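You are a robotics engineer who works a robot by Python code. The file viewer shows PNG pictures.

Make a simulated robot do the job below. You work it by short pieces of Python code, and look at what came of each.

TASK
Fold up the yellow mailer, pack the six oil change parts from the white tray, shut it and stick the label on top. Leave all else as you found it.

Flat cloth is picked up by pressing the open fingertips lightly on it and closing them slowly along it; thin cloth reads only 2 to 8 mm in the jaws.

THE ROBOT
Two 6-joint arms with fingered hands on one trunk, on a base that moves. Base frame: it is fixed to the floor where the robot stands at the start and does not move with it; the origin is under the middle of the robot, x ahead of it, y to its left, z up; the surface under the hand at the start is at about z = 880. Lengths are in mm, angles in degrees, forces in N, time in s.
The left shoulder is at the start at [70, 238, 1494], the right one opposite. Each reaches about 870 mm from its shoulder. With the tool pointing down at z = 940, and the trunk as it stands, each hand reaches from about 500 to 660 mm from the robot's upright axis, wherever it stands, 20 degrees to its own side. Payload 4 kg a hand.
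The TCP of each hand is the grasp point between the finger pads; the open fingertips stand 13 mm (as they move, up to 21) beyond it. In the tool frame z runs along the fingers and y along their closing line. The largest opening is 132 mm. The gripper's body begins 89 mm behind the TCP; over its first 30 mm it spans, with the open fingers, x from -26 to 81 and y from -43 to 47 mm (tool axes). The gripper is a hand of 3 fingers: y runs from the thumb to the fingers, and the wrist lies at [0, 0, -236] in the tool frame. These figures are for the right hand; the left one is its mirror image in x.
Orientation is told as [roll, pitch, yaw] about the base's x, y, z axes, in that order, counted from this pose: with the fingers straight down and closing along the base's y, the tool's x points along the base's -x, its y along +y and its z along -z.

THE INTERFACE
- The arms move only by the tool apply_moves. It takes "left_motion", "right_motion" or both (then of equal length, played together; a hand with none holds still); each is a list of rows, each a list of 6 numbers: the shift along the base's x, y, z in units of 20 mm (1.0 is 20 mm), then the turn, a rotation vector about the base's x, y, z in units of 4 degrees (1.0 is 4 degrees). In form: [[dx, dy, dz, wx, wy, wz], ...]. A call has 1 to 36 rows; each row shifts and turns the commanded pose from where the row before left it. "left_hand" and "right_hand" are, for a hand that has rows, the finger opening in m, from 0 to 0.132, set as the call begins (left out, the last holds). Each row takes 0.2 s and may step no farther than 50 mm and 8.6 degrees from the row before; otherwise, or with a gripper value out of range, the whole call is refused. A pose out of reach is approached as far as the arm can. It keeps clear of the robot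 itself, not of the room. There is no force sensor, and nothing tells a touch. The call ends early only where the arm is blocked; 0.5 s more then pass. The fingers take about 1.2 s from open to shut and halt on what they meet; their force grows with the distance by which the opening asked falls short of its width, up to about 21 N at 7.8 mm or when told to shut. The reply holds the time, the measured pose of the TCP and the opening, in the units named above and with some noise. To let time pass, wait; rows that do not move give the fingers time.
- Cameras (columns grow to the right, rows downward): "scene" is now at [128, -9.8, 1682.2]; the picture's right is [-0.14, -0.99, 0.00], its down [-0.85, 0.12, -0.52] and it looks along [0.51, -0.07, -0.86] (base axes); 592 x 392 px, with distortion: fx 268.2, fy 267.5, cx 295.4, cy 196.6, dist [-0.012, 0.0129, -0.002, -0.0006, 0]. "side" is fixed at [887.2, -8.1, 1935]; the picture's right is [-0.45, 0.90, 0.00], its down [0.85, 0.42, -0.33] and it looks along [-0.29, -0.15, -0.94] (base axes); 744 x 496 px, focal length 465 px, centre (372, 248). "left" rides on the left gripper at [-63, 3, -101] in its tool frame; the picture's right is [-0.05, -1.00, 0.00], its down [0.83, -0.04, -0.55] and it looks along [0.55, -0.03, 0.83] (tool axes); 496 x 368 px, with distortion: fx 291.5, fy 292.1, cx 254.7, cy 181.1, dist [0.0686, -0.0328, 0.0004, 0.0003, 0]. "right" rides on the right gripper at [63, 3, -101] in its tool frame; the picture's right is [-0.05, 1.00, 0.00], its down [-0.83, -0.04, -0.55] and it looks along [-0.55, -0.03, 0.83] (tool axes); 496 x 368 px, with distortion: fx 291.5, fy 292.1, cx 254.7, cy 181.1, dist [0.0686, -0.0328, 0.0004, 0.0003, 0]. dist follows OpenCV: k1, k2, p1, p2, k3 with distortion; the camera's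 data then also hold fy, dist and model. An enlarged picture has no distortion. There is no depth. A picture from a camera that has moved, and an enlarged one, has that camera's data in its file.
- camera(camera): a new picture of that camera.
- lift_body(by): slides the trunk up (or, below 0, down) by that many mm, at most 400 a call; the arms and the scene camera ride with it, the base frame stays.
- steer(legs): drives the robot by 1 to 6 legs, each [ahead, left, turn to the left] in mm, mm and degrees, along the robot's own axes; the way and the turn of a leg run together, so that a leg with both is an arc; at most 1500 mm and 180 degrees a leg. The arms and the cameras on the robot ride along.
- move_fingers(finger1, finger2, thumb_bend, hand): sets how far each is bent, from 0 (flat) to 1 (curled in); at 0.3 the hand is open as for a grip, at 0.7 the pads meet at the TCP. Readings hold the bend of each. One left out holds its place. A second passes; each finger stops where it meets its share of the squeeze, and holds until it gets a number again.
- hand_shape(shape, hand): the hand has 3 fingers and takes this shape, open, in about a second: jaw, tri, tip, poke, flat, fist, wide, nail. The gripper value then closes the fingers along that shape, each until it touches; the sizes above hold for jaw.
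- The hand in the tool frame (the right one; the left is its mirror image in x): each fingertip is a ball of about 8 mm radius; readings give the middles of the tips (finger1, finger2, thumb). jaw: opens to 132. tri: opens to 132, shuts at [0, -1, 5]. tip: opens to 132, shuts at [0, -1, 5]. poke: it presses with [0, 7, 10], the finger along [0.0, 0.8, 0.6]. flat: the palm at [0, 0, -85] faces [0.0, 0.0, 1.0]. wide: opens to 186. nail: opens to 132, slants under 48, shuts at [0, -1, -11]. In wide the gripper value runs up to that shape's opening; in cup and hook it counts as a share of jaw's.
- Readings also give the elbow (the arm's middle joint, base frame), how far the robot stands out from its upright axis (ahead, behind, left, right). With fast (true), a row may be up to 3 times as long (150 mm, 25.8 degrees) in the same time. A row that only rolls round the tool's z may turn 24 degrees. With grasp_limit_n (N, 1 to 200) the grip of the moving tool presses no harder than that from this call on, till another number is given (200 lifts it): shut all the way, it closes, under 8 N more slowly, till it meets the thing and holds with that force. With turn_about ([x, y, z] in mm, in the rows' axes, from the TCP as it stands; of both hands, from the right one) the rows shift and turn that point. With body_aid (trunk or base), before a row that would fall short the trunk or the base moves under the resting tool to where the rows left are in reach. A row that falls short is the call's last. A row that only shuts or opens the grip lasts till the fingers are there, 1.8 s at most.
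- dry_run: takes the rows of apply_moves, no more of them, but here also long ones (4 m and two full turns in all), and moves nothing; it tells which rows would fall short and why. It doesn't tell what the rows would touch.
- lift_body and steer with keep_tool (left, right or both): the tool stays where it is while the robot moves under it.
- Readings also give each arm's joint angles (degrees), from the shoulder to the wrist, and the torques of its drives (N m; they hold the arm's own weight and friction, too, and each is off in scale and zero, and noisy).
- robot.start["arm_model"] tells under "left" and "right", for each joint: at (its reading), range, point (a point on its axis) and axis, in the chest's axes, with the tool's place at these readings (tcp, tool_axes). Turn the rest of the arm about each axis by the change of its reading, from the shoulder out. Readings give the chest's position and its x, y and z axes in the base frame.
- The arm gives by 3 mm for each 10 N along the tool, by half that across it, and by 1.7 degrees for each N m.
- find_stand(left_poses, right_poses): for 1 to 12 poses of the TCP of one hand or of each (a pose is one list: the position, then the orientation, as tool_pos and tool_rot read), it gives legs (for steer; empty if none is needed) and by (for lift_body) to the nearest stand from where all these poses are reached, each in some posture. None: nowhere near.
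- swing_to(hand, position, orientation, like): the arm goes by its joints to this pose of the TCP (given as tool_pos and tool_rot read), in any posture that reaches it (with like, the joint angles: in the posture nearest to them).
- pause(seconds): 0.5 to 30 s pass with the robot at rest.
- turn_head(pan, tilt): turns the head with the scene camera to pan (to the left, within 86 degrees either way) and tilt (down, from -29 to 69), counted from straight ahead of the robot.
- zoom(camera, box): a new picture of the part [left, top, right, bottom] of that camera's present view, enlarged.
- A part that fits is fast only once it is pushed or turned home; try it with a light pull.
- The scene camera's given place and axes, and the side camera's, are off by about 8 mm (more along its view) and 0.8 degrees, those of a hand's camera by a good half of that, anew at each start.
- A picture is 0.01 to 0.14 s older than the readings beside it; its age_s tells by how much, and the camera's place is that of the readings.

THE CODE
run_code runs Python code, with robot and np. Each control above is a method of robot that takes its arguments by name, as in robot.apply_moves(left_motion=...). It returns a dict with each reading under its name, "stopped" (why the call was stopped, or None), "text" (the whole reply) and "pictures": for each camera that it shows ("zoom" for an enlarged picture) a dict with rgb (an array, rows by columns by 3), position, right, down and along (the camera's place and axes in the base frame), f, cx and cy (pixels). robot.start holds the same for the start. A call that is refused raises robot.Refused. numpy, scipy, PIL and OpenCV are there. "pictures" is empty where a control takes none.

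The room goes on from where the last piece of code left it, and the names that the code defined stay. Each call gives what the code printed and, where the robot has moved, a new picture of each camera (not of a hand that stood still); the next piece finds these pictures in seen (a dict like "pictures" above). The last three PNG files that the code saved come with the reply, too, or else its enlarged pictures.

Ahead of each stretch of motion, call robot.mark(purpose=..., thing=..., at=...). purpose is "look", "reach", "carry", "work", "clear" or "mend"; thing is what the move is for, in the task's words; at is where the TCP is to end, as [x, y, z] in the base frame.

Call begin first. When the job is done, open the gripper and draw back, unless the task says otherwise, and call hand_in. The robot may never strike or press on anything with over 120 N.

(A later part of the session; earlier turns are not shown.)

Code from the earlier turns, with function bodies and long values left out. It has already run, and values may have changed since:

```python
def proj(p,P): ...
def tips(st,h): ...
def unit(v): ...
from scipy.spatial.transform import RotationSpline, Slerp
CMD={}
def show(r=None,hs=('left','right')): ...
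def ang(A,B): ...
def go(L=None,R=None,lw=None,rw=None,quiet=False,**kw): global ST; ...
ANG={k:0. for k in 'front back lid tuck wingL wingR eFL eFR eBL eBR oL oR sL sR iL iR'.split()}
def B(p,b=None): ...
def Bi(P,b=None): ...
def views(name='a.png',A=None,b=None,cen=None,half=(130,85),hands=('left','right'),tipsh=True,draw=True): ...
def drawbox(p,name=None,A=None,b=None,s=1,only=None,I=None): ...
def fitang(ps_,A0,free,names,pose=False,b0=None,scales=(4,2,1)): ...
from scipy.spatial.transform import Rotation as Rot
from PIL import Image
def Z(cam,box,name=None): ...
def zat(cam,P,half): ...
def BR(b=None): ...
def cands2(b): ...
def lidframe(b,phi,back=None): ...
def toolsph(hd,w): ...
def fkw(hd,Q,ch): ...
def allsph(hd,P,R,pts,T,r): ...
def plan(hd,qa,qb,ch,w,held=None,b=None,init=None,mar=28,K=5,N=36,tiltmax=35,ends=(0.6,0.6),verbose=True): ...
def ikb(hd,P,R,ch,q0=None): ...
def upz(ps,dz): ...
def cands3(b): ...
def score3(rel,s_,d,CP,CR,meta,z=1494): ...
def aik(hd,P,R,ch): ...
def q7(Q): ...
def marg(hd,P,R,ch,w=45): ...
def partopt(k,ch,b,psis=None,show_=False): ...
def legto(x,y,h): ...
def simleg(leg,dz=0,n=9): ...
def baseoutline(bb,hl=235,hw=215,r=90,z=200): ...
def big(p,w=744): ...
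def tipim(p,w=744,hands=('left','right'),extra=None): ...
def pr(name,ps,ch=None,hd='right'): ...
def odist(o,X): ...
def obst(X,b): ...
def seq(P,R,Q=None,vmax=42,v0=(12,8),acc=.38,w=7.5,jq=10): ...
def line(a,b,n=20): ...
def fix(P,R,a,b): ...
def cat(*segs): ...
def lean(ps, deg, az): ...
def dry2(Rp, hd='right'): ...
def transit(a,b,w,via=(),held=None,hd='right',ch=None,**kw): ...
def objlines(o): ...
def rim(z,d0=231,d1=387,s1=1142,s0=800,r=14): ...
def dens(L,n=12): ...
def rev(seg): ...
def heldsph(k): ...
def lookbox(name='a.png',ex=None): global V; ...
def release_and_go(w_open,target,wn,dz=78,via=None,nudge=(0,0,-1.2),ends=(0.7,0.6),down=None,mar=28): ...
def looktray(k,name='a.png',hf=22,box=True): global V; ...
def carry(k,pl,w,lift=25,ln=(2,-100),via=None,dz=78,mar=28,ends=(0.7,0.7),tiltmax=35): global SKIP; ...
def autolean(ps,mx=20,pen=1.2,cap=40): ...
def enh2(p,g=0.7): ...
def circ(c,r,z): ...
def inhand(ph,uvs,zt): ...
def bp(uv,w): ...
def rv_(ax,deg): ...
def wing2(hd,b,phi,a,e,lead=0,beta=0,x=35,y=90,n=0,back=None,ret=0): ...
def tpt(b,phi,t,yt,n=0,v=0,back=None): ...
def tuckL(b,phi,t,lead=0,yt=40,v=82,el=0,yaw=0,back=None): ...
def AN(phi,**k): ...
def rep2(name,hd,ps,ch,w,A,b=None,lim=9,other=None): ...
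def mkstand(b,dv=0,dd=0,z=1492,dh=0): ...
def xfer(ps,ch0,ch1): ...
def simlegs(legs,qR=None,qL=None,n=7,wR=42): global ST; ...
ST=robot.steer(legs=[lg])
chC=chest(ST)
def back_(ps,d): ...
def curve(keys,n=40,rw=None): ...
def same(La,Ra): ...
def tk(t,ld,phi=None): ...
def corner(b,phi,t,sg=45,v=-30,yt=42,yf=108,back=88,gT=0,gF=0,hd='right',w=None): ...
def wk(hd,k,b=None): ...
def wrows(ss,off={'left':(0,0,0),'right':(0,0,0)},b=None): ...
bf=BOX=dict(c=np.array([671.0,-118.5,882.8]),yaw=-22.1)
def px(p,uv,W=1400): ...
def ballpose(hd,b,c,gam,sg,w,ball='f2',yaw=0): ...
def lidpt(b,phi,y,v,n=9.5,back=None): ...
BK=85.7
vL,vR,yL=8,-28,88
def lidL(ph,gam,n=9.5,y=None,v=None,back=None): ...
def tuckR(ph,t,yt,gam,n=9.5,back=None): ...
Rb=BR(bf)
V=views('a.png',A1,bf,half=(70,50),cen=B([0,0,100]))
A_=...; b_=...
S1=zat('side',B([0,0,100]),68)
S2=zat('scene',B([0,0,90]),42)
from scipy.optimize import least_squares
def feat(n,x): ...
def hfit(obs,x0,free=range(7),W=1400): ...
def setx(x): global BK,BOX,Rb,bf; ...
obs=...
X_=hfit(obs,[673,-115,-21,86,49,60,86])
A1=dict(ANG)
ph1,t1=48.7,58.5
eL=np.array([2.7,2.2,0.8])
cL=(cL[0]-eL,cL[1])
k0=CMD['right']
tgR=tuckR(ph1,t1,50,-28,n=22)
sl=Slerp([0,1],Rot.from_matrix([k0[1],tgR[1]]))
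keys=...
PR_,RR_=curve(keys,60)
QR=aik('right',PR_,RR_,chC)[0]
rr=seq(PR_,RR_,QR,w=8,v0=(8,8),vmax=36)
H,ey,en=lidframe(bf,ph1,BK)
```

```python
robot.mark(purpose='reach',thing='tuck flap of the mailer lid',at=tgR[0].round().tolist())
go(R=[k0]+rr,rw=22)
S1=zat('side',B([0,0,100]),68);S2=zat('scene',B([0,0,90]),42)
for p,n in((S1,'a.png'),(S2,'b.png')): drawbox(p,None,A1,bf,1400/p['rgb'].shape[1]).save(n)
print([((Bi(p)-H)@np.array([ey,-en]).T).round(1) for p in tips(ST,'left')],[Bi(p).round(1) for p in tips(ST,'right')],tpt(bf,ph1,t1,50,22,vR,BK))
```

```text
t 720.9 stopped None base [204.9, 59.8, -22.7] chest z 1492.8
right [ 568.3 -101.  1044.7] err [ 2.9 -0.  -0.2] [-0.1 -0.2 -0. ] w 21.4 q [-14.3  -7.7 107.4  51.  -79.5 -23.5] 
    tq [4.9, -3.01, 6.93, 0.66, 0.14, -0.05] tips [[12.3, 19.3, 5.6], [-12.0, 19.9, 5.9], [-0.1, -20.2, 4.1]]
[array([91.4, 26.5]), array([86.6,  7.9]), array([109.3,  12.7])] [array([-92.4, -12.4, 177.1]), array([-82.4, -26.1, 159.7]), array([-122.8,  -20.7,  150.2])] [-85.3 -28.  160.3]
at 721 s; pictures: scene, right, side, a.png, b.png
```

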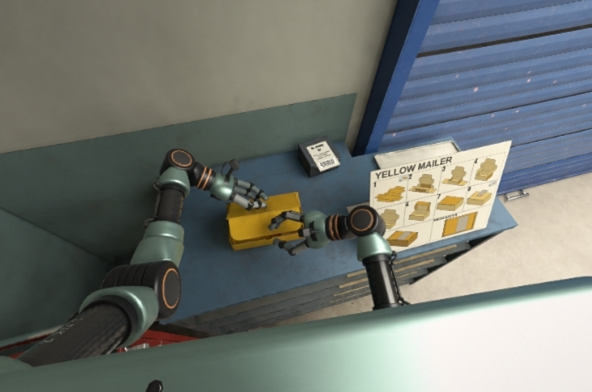

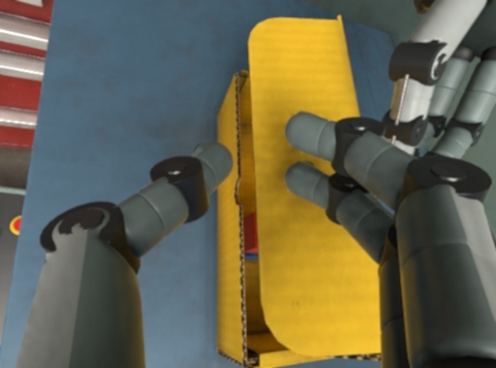

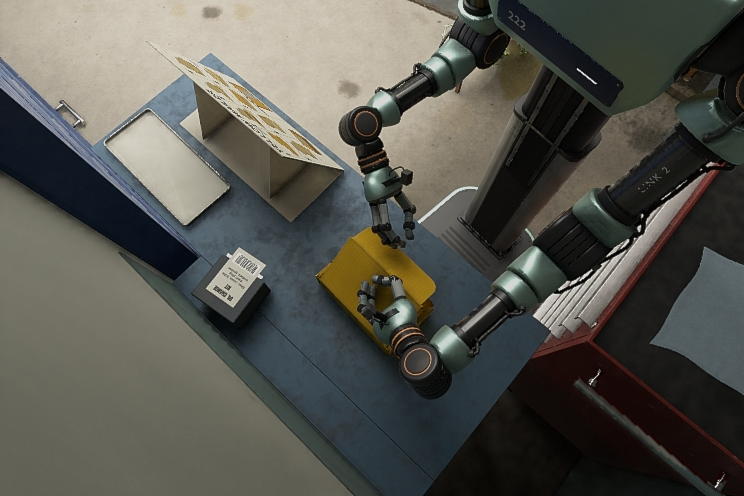

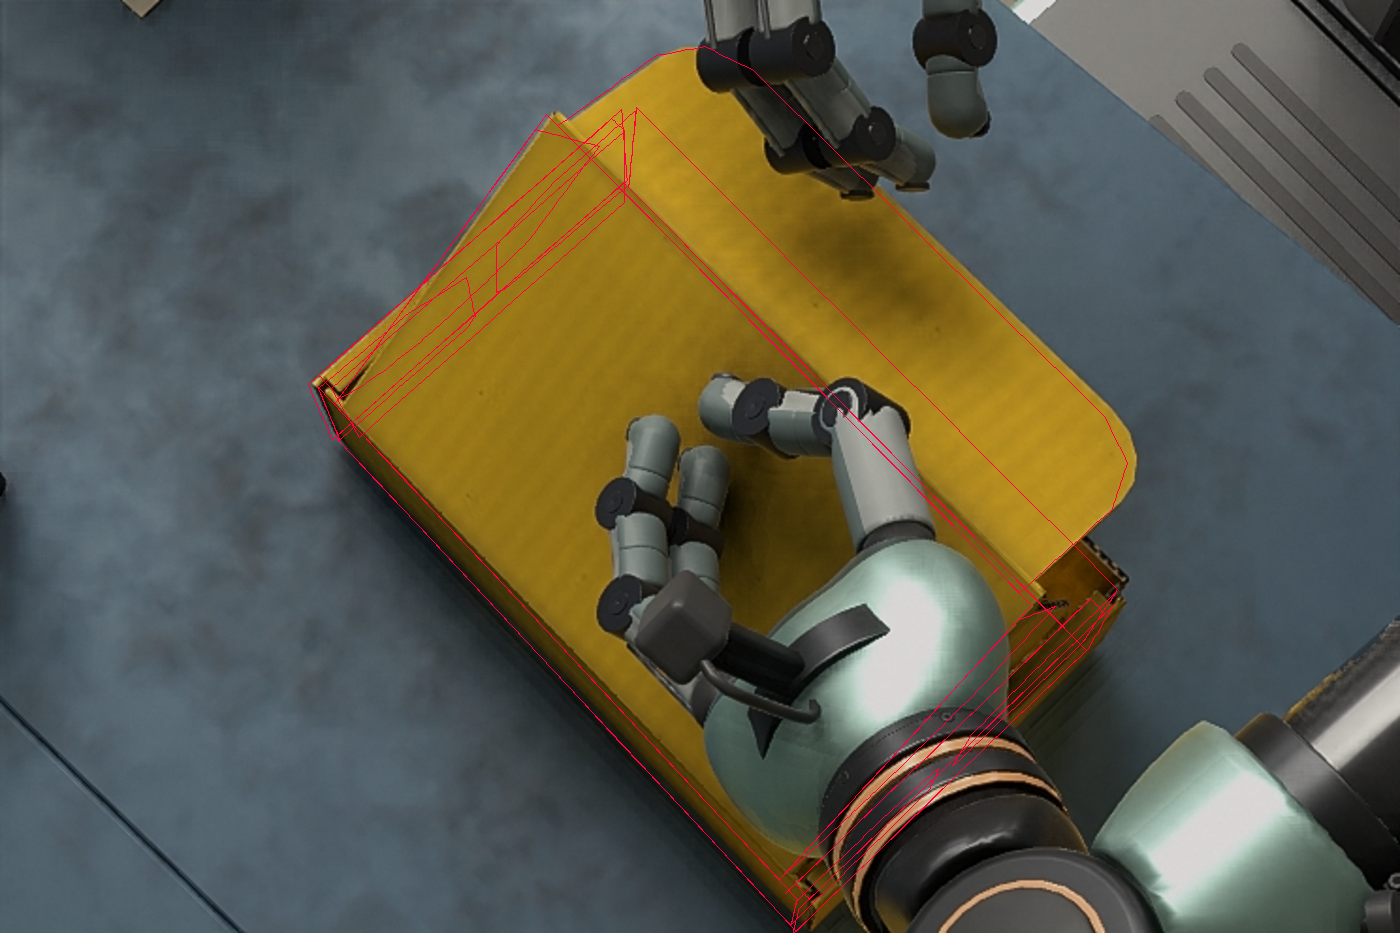

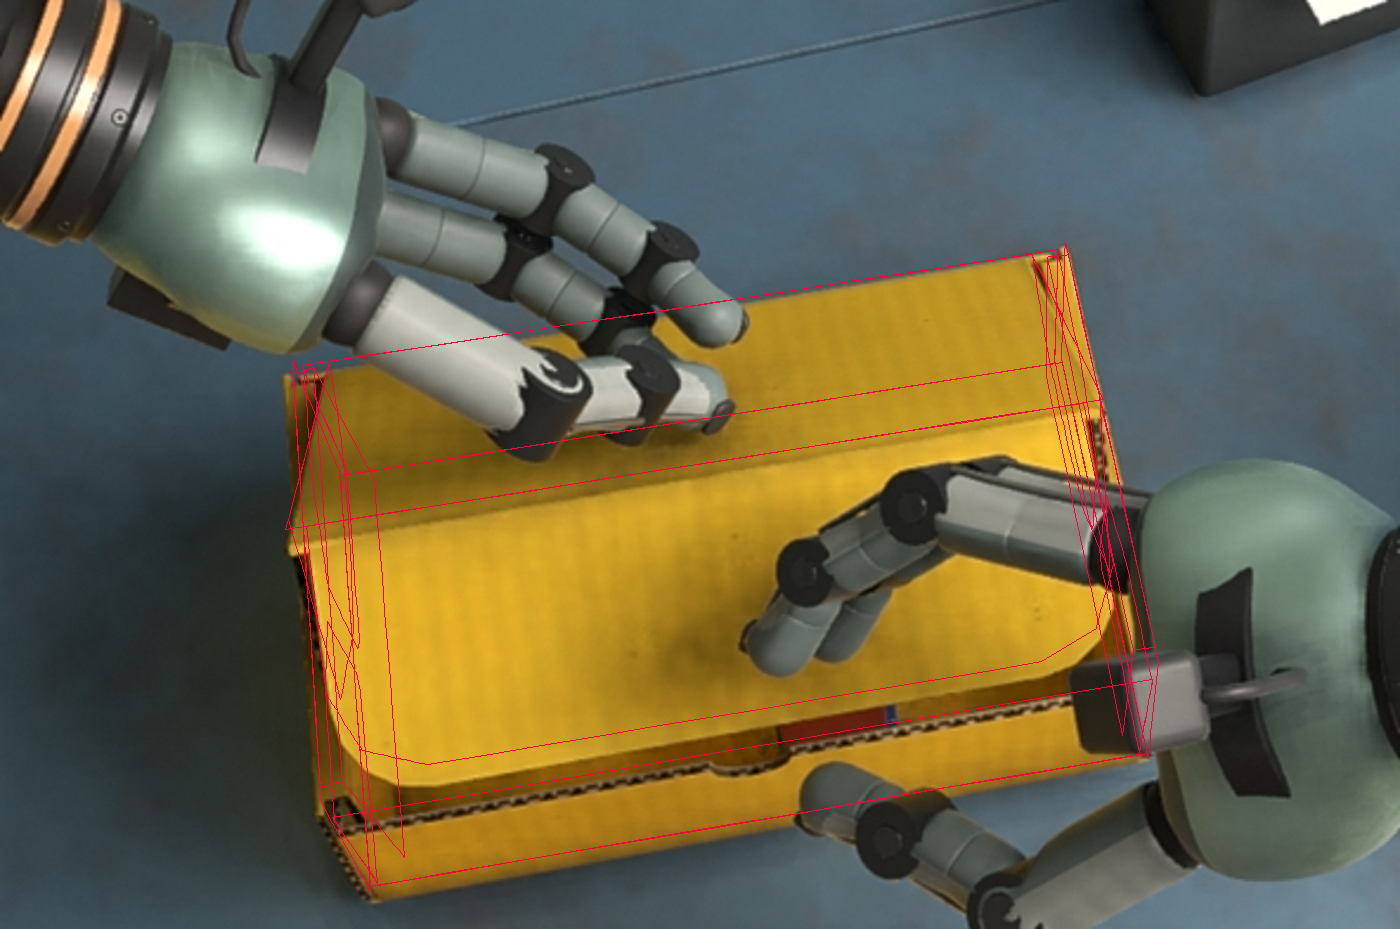

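```python
obs=[(S1,'KR',(556,115)),(S1,'KL',(1043,596)),(S1,'BTR',(316,383)),(S1,'FTL',(1126,579)),(S1,'TT',(900,211)),(S1,'TT',(1080,388)),
 (S2,'KL',(290,549)),(S2,'KR',(1101,412)),(S2,'BTL',(288,378)),(S2,'BTR',(1063,252)),(S2,'FBL',(372,900)),(S2,'FBR',(1146,760)),(S2,'FTL',(330,834)),(S2,'TT',(440,786)),(S2,'TT',(1020,676))]
X_=hfit(obs,[676,-116,-20.5,90,50,59,85],free=[0,1,2,4,5,6]);setx(X_);ph1,t1=X_[4],X_[5]
H,ey,en=lidframe(bf,ph1,BK);print([((Bi(p)-H)@np.array([ey,-en]).T).round(1) for p in tips(ST,'left')],Bi(tips(ST,'left')[1]))
K=tpt(bf,ph1,t1,0,0,0,BK);et=tpt(bf,ph1,t1,1,0,0,BK)-K;nt=tpt(bf,ph1,t1,0,1,0,BK)-K
print([((Bi(p)-K)@np.array([et,nt]).T).round(1) for p in tips(ST,'right')])
show(ST)
```

```text
x,y,yaw,back,phi,t,front [ 674.3 -114.7  -20.1   90.    49.8   61.6   84.3] rms 0.79 max 1.5
[array([89.5, 29.4]), array([84.9, 10.8]), array([107.7,  16. ])] [  9.1   7.2 131.4]
[array([44.9, 44.4]), array([42.1, 24.6]), array([83.1, 30.5])]
t 720.9 stopped None base [204.9, 59.8, -22.7] chest z 1492.8
left [ 681.1 -112.8 1030.3] err [3.9 1.9 0. ] [-0.   0.1 -0.2] w 4.1 q [ 27.8  -2.7  55.9  52.8 -98.4  17.1] 
    tq [11.73, -0.42, 4.99, 0.53, -0.29, 0.06] tips [[-11.6, 10.4, 5.5], [12.5, 9.8, 5.4], [-0.2, -10.7, 4.0]]
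right [ 568.3 -101.  1044.7] err [ 2.9 -0.  -0.2] [-0.1 -0.2 -0. ] w 21.4 q [-14.3  -7.7 107.4  51.  -79.5 -23.5] 
    tq [4.9, -3.01, 6.93, 0.66, 0.14, -0.05] tips [[12.3, 19.3, 5.6], [-12.0, 19.9, 5.9], [-0.1, -20.2, 4.1]]
at 721 s; pictures: none, as the robot has not moved
```

```python
yL,vL=85,7
offL=CMD['left'][0]-lidL(ph1,25,n=10.5)[0];eR=np.array([2.9,0,-.2]);print(offL,ang(CMD['left'][1],lidL(ph1,25)[1]))
def two(ph,t,yt,gl,gr,n=10.5):
    a_=lidL(ph,gl,n=10.5);b2=ballpose('right',bf,tpt(bf,ph,t,yt,n,vR,BK),gr,55,22);return (a_[0]+offL,a_[1]),(b2[0]-eR,b2[1])
KA=[(49.8,61.6,47,25,-28,19),(50,62,50,25,-29,11.5),(50.4,68,49.5,25,-31,10.5),(51,76,48.5,24.5,-34,10.5),(52,85,47,24,-38,10.5),(53,94,45,23.5,-42,10.5),(54,102,43.5,23,-45,10.5),(55,108,42,22.5,-47.5,10.5),(56,110,41.5,22,-49,10.5)]
LA,RA=zip(*[two(*k) for k in KA]);LA,RA=list(LA),list(RA)
for k,l,r_ in zip(KA,LA,RA): rep2('%d,%d'%k[:2],'right',(r_[0]+eR,r_[1]),chC,22,AN(k[0],tuck=k[1]),lim=12,other=(*l,4))
print(Bi(B(tpt(bf,56,110,63,0,0,BK))))
```

```text
[-3.  -1.7  0.8] 0.6334354224611788
49,61 r [-13, -7, 105, 52, -79, -25] reach204 tuck:f2tip:10
50,62 r [-13, -7, 103, 53, -77, -27] reach197 tuck:f2tip:2
50,68 r [-14, -7, 102, 54, -75, -30] reach191 tuck:f2tip:1
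51,76 r [-14, -6, 100, 55, -72, -35] reach183 tuck:f2tip:1
52,85 r [-14, -6, 97, 58, -69, -41] reach173 tuck:f2tip:1
53,94 r [-14, -6, 94, 61, -66, -47] reach162 tuck:f2tip:1
54,102 r [-13, -5, 92, 64, -64, -53] reach152 tuck:f2tip:1
55,108 r [-13, -5, 90, 66, -62, -57] reach145 lid:f2:12 tuck:f2tip:1
56,110 r [-13, -5, 88, 67, -62, -59] reach141 lid:f2:11 tuck:f2tip:1
[-56.   -0.   79.9]
at 721 s; pictures: none, as the robot has not moved
```

```python
robot.mark(purpose='work',thing='tuck flap of the mailer lid',at=RA[-1][0].round().tolist())
go(L=LA,R=RA)
A1=AN(56,tuck=108)
V=views('a.png',A1,bf,half=(70,50),cen=B([0,0,90]))
H,ey,en=lidframe(bf,56,BK);print([((Bi(p)-H)@np.array([ey,-en]).T).round(1) for p in tips(ST,'left')],[Bi(p).round(1) for p in tips(ST,'right')],tpt(bf,56,110,41.5,10.5,vR,BK))
drawbox(V['right'],None,A1,bf,2.5).save('b.png')
```

```text
t 723.2 stopped None base [204.9, 59.8, -22.7] chest z 1492.3
left [ 674.3 -110.2 1023.6] err [3.9 2.1 0.1] [-0.   0.1  0.1] w 4.3 q [ 24.3  -2.6  60.6  52.7 -96.9  16.1] 
    tq [9.79, -1.35, 4.68, 0.19, -0.46, 0.06] tips [[-11.6, 10.4, 5.5], [12.5, 9.8, 5.4], [-0.2, -10.7, 4.0]]
right [ 586.  -110.1  977.6] err [ 1.1 -0.4 -2.6] [0.2 0.2 0.1] w 21.5 q [-13.6  -4.6  89.3  67.7 -61.8 -59.3] 
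    tq [6.25, -1.92, 7.2, 0.68, 0.7, 0.12] tips [[12.3, 19.3, 5.6], [-11.4, 17.1, 5.5], [-0.1, -20.2, 4.1]]
[array([88.4, 29.8]), array([85. , 10.8]), array([107.4,  17.4])] [array([-76.9, -14.4, 113.9]), array([-63.8, -28. ,  99.4]), array([-96. , -22.7,  78. ])] [-61.  -28.  103.3]
at 723 s; pictures: scene, right, left, side, a.png, b.png
```

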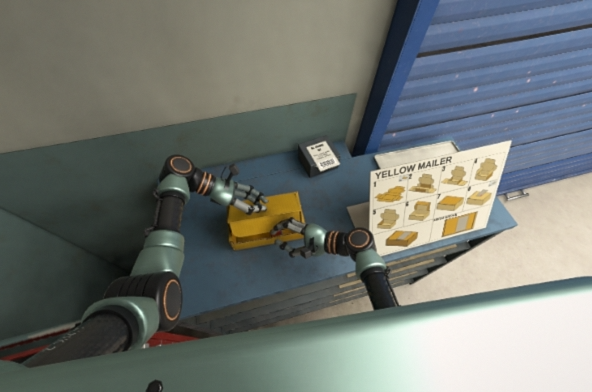

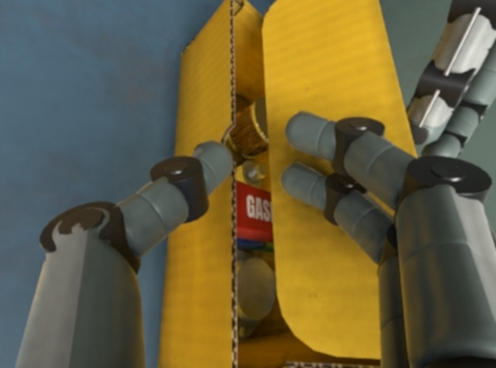

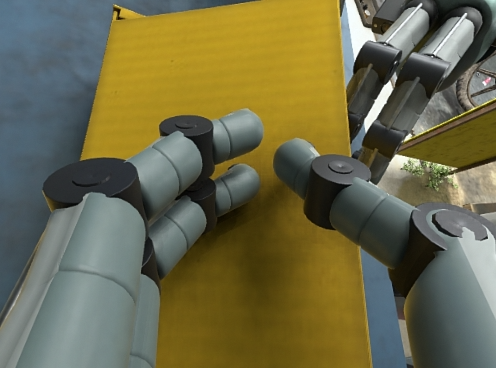

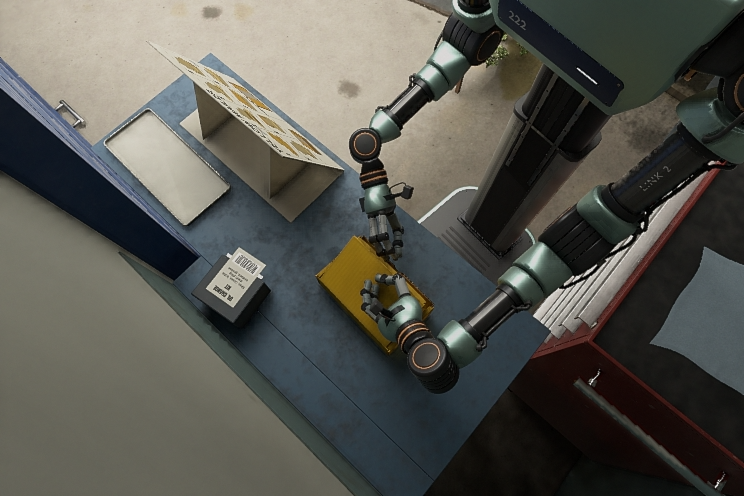

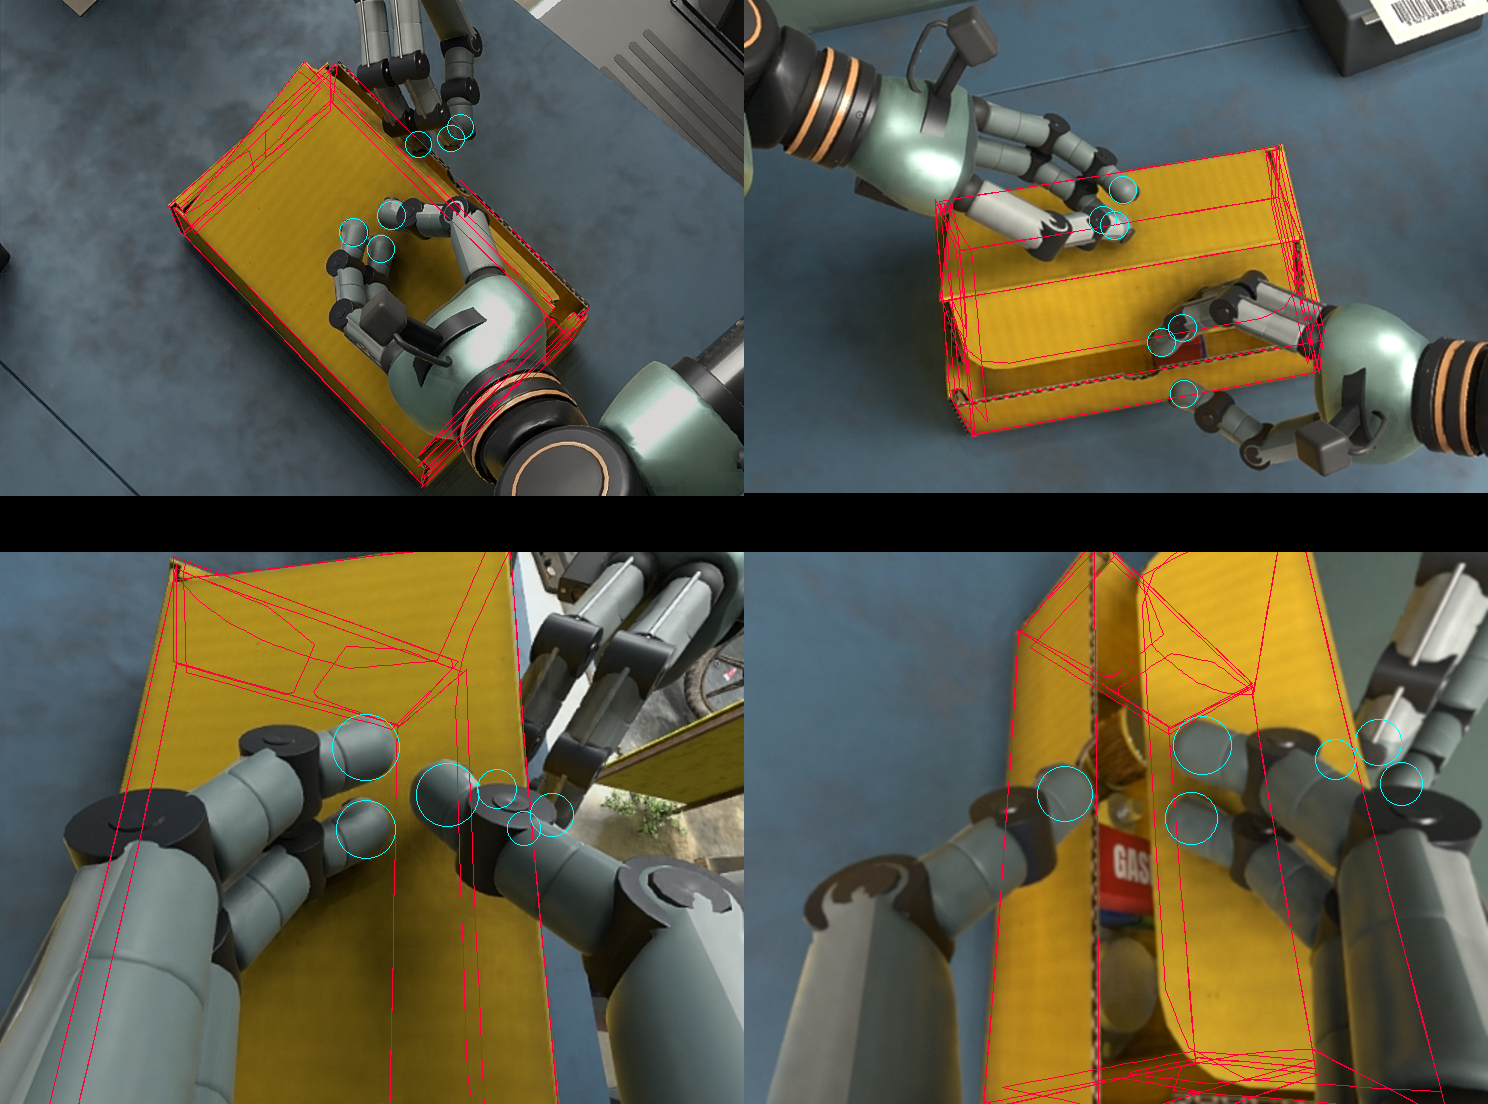

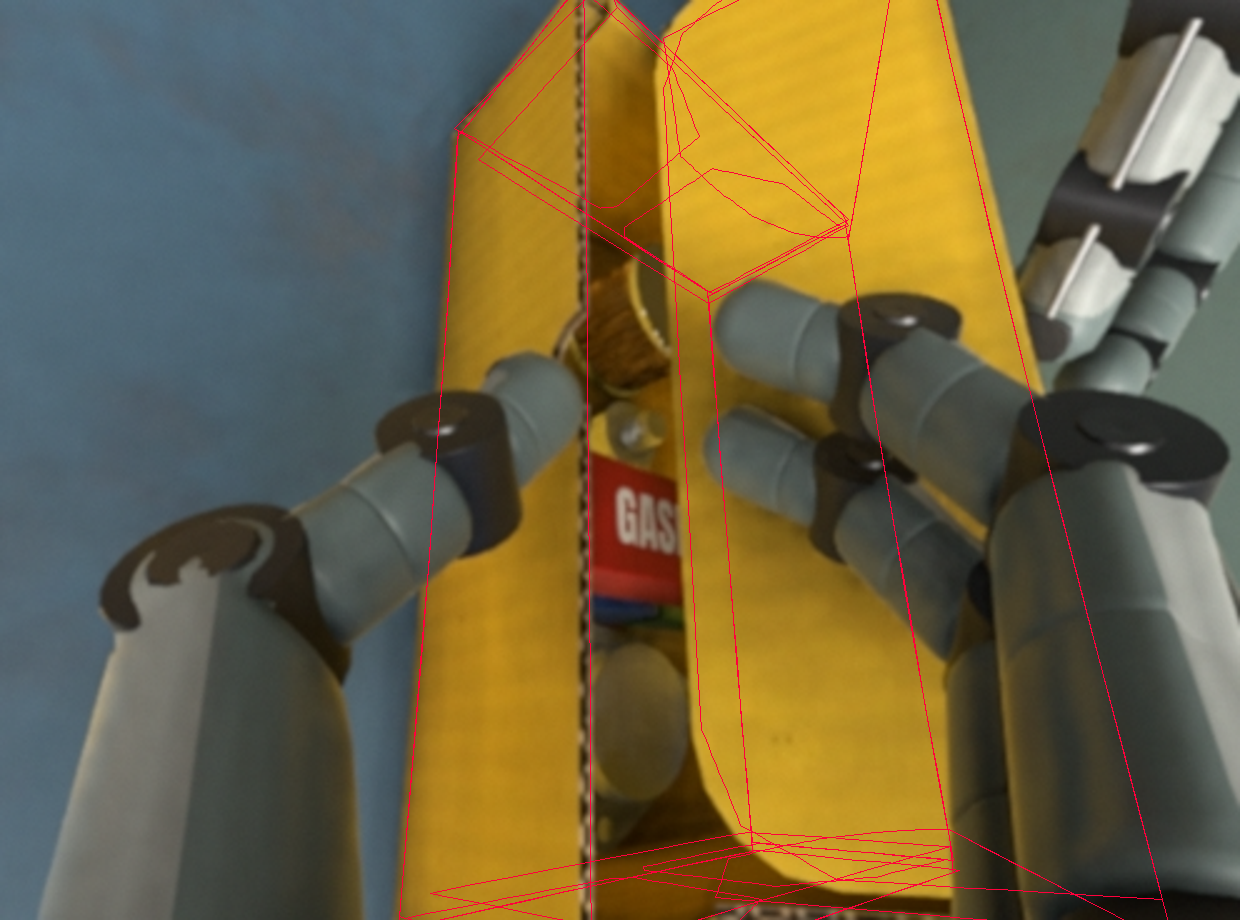

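```python
KB=[(58,110,41,21,-50,10.5),(61,110,40,19.5,-51.5,10.5),(64,109.5,38.5,18,-53,10.5),(66.5,109,37,16.5,-54,10.5),(68,108.5,36,16,-54.5,10.5)]
LA,RA=zip(*[two(*k) for k in KB]);LA,RA=list(LA),list(RA)
for k,l,r_ in list(zip(KB,LA,RA))[-2:]: rep2('%d,%d'%k[:2],'right',(r_[0]+[1.1,-.4,-3.5],r_[1]),chC,20,AN(k[0],tuck=k[1]-3),lim=12,other=(*l,4))
robot.mark(purpose='work',thing='tuck flap of the mailer lid',at=RA[-1][0].round().tolist())
go(L=LA,R=RA)
A1=AN(68,tuck=105)
V=views('a.png',A1,bf,half=(70,50),cen=B([0,0,80]))
H,ey,en=lidframe(bf,68,BK);print([((Bi(p)-H)@np.array([ey,-en]).T).round(1) for p in tips(ST,'left')],[Bi(p).round(1) for p in tips(ST,'right')])
z=zat('scene',B([-50,0,70]),30);Image.fromarray(z['rgb']).resize((1184,786),Image.BICUBIC).save('b.png')
```

```text
66,109 r [-13, -4, 82, 75, -58, -72] reach118 front:f2tip:5 lid:f2:9 tuck:f2tip:1
68,108 r [-12, -4, 81, 75, -58, -74] reach116 front:f2tip:2 lid:f2:8 tuck:f2tip:1 table:th:38
t 724.7 stopped None base [204.9, 59.7, -22.7] chest z 1492.3
left [ 663.4 -106.3 1010.3] err [4.1 1.9 2.1] [ 0.  -0.1  0.1] w 3.6 q [ 18.7  -2.9  67.3  51.2 -93.8  11.9] 
    tq [8.06, -0.75, 4.36, 0.01, -0.62, 0.05] tips [[-11.6, 10.4, 5.5], [11.8, 10.8, 6.2], [-0.2, -10.7, 4.0]]
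right [ 581.2 -108.1  954.1] err [ 0.6  0.1 -2.4] [-0.1  0.2  0.3] w 22.0 q [-13.4  -4.1  82.4  75.1 -58.3 -73. ] 
    tq [6.67, -2.1, 7.71, 0.87, 0.46, 0.05] tips [[12.3, 19.3, 5.6], [-11.9, 19.1, 5.3], [-0.1, -20.2, 4.1]]
[array([86.7, 31.9]), array([84.3, 13. ]), array([106.8,  21.5])] [array([-84.1, -14. ,  90.9]), array([-68.2, -28.1,  79.4]), array([-99.5, -22.6,  53.5])]
at 725 s; pictures: scene, right, left, side, a.png, b.png
```

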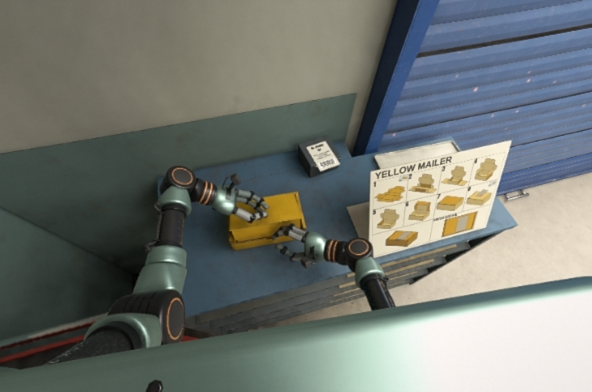

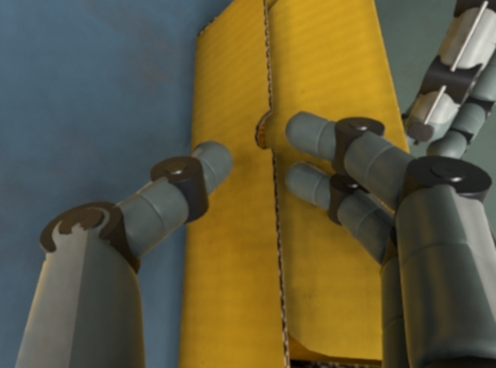

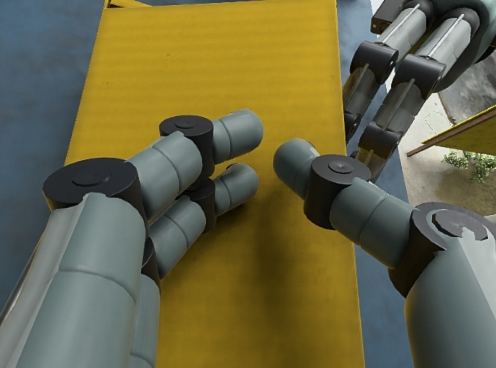

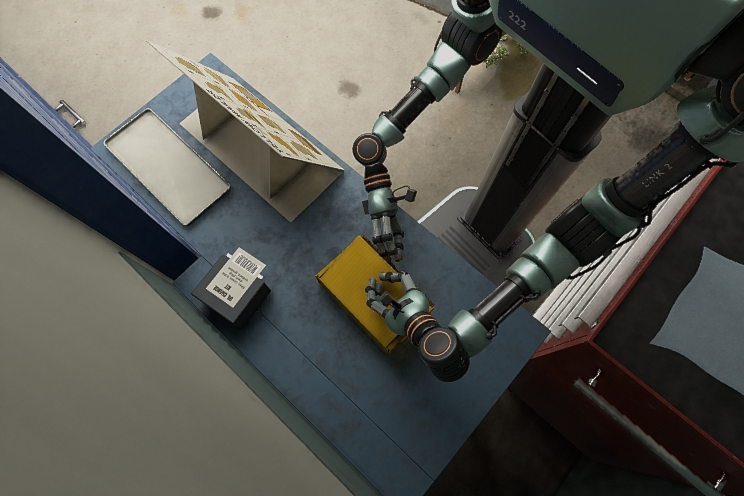

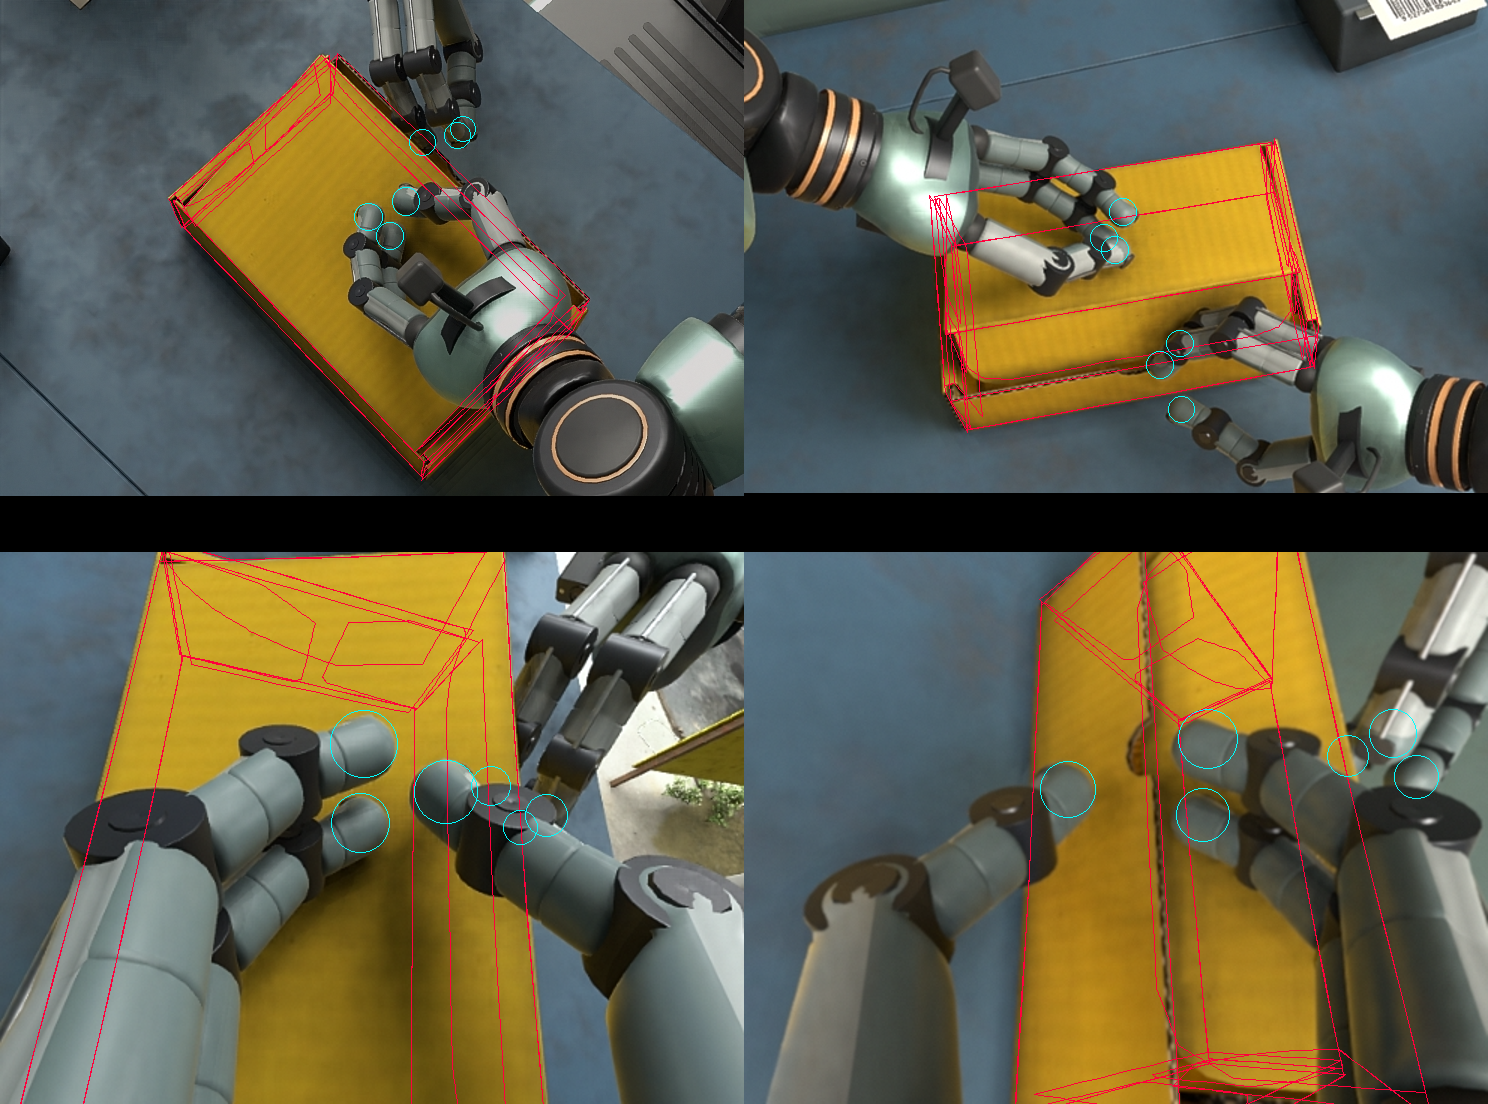

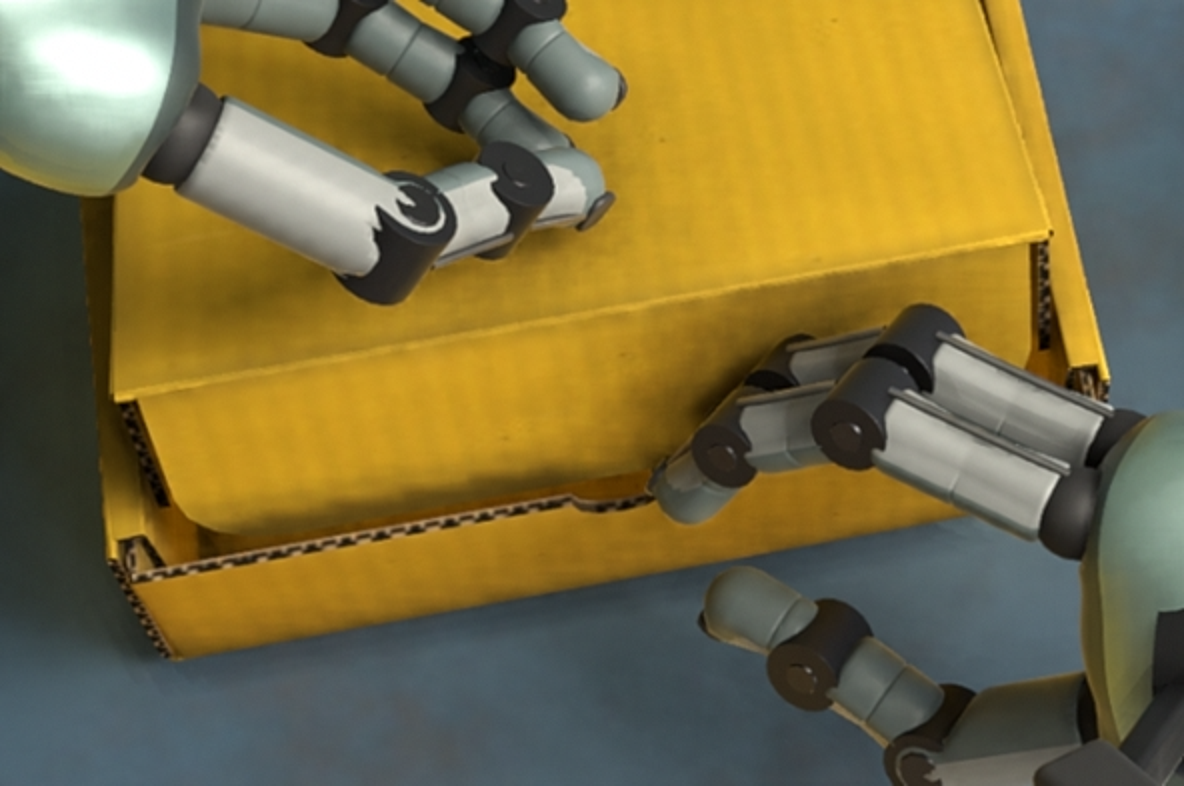

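```python
parkR=ballpose('right',bf,(-100,-70,165),-20,52,22)
k0=CMD['right'];sl=Slerp([0,1],Rot.from_matrix([k0[1],parkR[1]]))
PR_,RR_=curve([k0,(k0[0]+Rb@[-14,-1,10],sl(.03).as_matrix()),(k0[0]+Rb@[-28,-14,42],sl(.35).as_matrix()),parkR]);rr=seq(PR_,RR_,aik('right',PR_,RR_,chC)[0],v0=(7,6),vmax=24)
phs=[68.5,70,73.5,78,82.5,86.5,89.5,92,94,95]
LA=[(lambda a_:(a_[0]+offL,a_[1]))(lidL(p,np.interp(p,[68,95],[16,3]),n=10.5)) for p in phs]
print(len(rr),len(LA))
for i in range(0,len(LA),2):
    r_=rr[min(i,len(rr)-1)];A2=AN(min(phs[i],91.5),tuck=np.interp(phs[i],[68,91],[98,88]))
    rep2('R%d'%i,'right',r_,chC,22,A2,lim=14,other=(*LA[i],4))
rep2('L','left',(LA[-1][0]-offL+[0,0,5],LA[-1][1]),chC,4,AN(91.5,tuck=88),lim=16)
z=Z('scene',[420,195,500,250]);Image.fromarray(z['rgb']).resize((1184,814),Image.BICUBIC).save('c.png')
```

```text
9 10
R0 r [-14, -4, 84, 74, -58, -72] reach126 front:f2tip:9 lid:f2:13 tuck:f2tip:4
R2 r [-18, -4, 93, 68, -61, -60] reach156 
R4 r [-18, -3, 104, 58, -70, -37] reach200 
R6 r [-16, -1, 110, 54, -80, -19] reach224 
R8 r [-13, 0, 111, 53, -85, -11] reach230 
L l [12, -3, 70, 50, -84, -2] reach85 lid:f2tip:1
at 725 s; pictures: c.png
```

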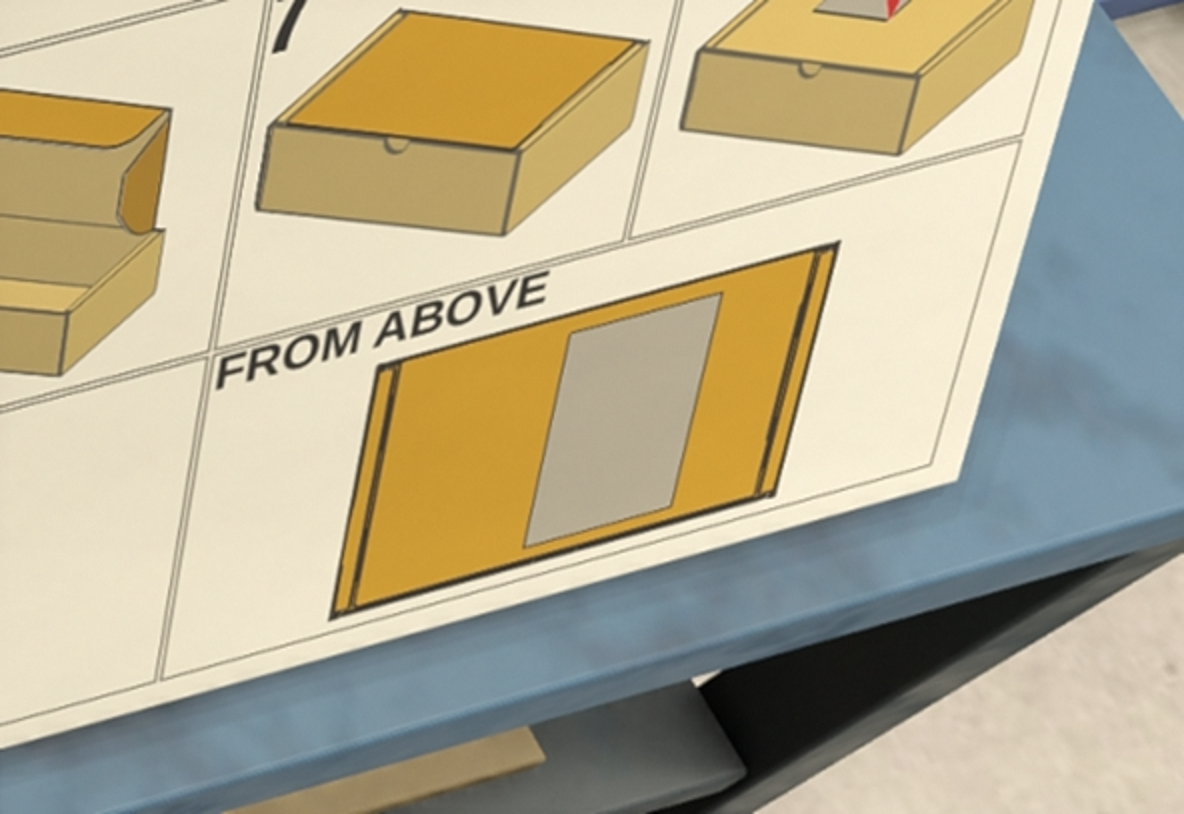

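```python
robot.mark(purpose='work',thing='lid of the mailer',at=LA[-1][0].round().tolist())
go(L=LA,R=rr)
A1=AN(91,tuck=88)
print([Bi(p).round(1) for p in tips(ST,'left')])
S1=zat('side',B([0,0,60]),62);S2=zat('scene',B([0,0,50]),38)
for p,n in((S1,'a.png'),(S2,'b.png')): drawbox(p,None,A1,bf,1400/p['rgb'].shape[1]).save(n)
z=Z('scene',[440,165,510,212]);Image.fromarray(z['rgb']).resize((1184,795),Image.BICUBIC).save('c.png')
```

```text
t 727.9 stopped None base [204.9, 59.8, -22.7] chest z 1492.6
left [ 651.9 -104.   971.2] err [ 5.6 -0.6  3.3] [-0.2 -0.   0.3] w 4.3 q [ 11.2  -3.4  71.   50.4 -83.8  -1.5] 
    tq [4.86, 1.27, 2.4, -1.61, 0.07, 0.06] tips [[-11.6, 10.4, 5.5], [11.7, 7.8, 3.3], [-0.2, -10.7, 4.0]]
right [ 541.1 -137.3 1051.8] err [ 4.3 -2.2 -1.2] [ 0.  -0.1 -0.1] w 21.7 q [-13.1   0.7 111.3  53.8 -84.7 -10.9] 
    tq [5.7, -1.28, 6.82, 0.63, 0.18, 0.0] tips [[12.3, 19.3, 5.6], [-11.9, 19.1, 5.3], [-0.1, -20.2, 4.1]]
[array([-13.9,  -8.9,  93.9]), array([-17.5,   6.8,  76.7]), array([-35.5,  -1. ,  86.7])]
at 728 s; pictures: scene, right, left, side, a.png, b.png, c.png
```

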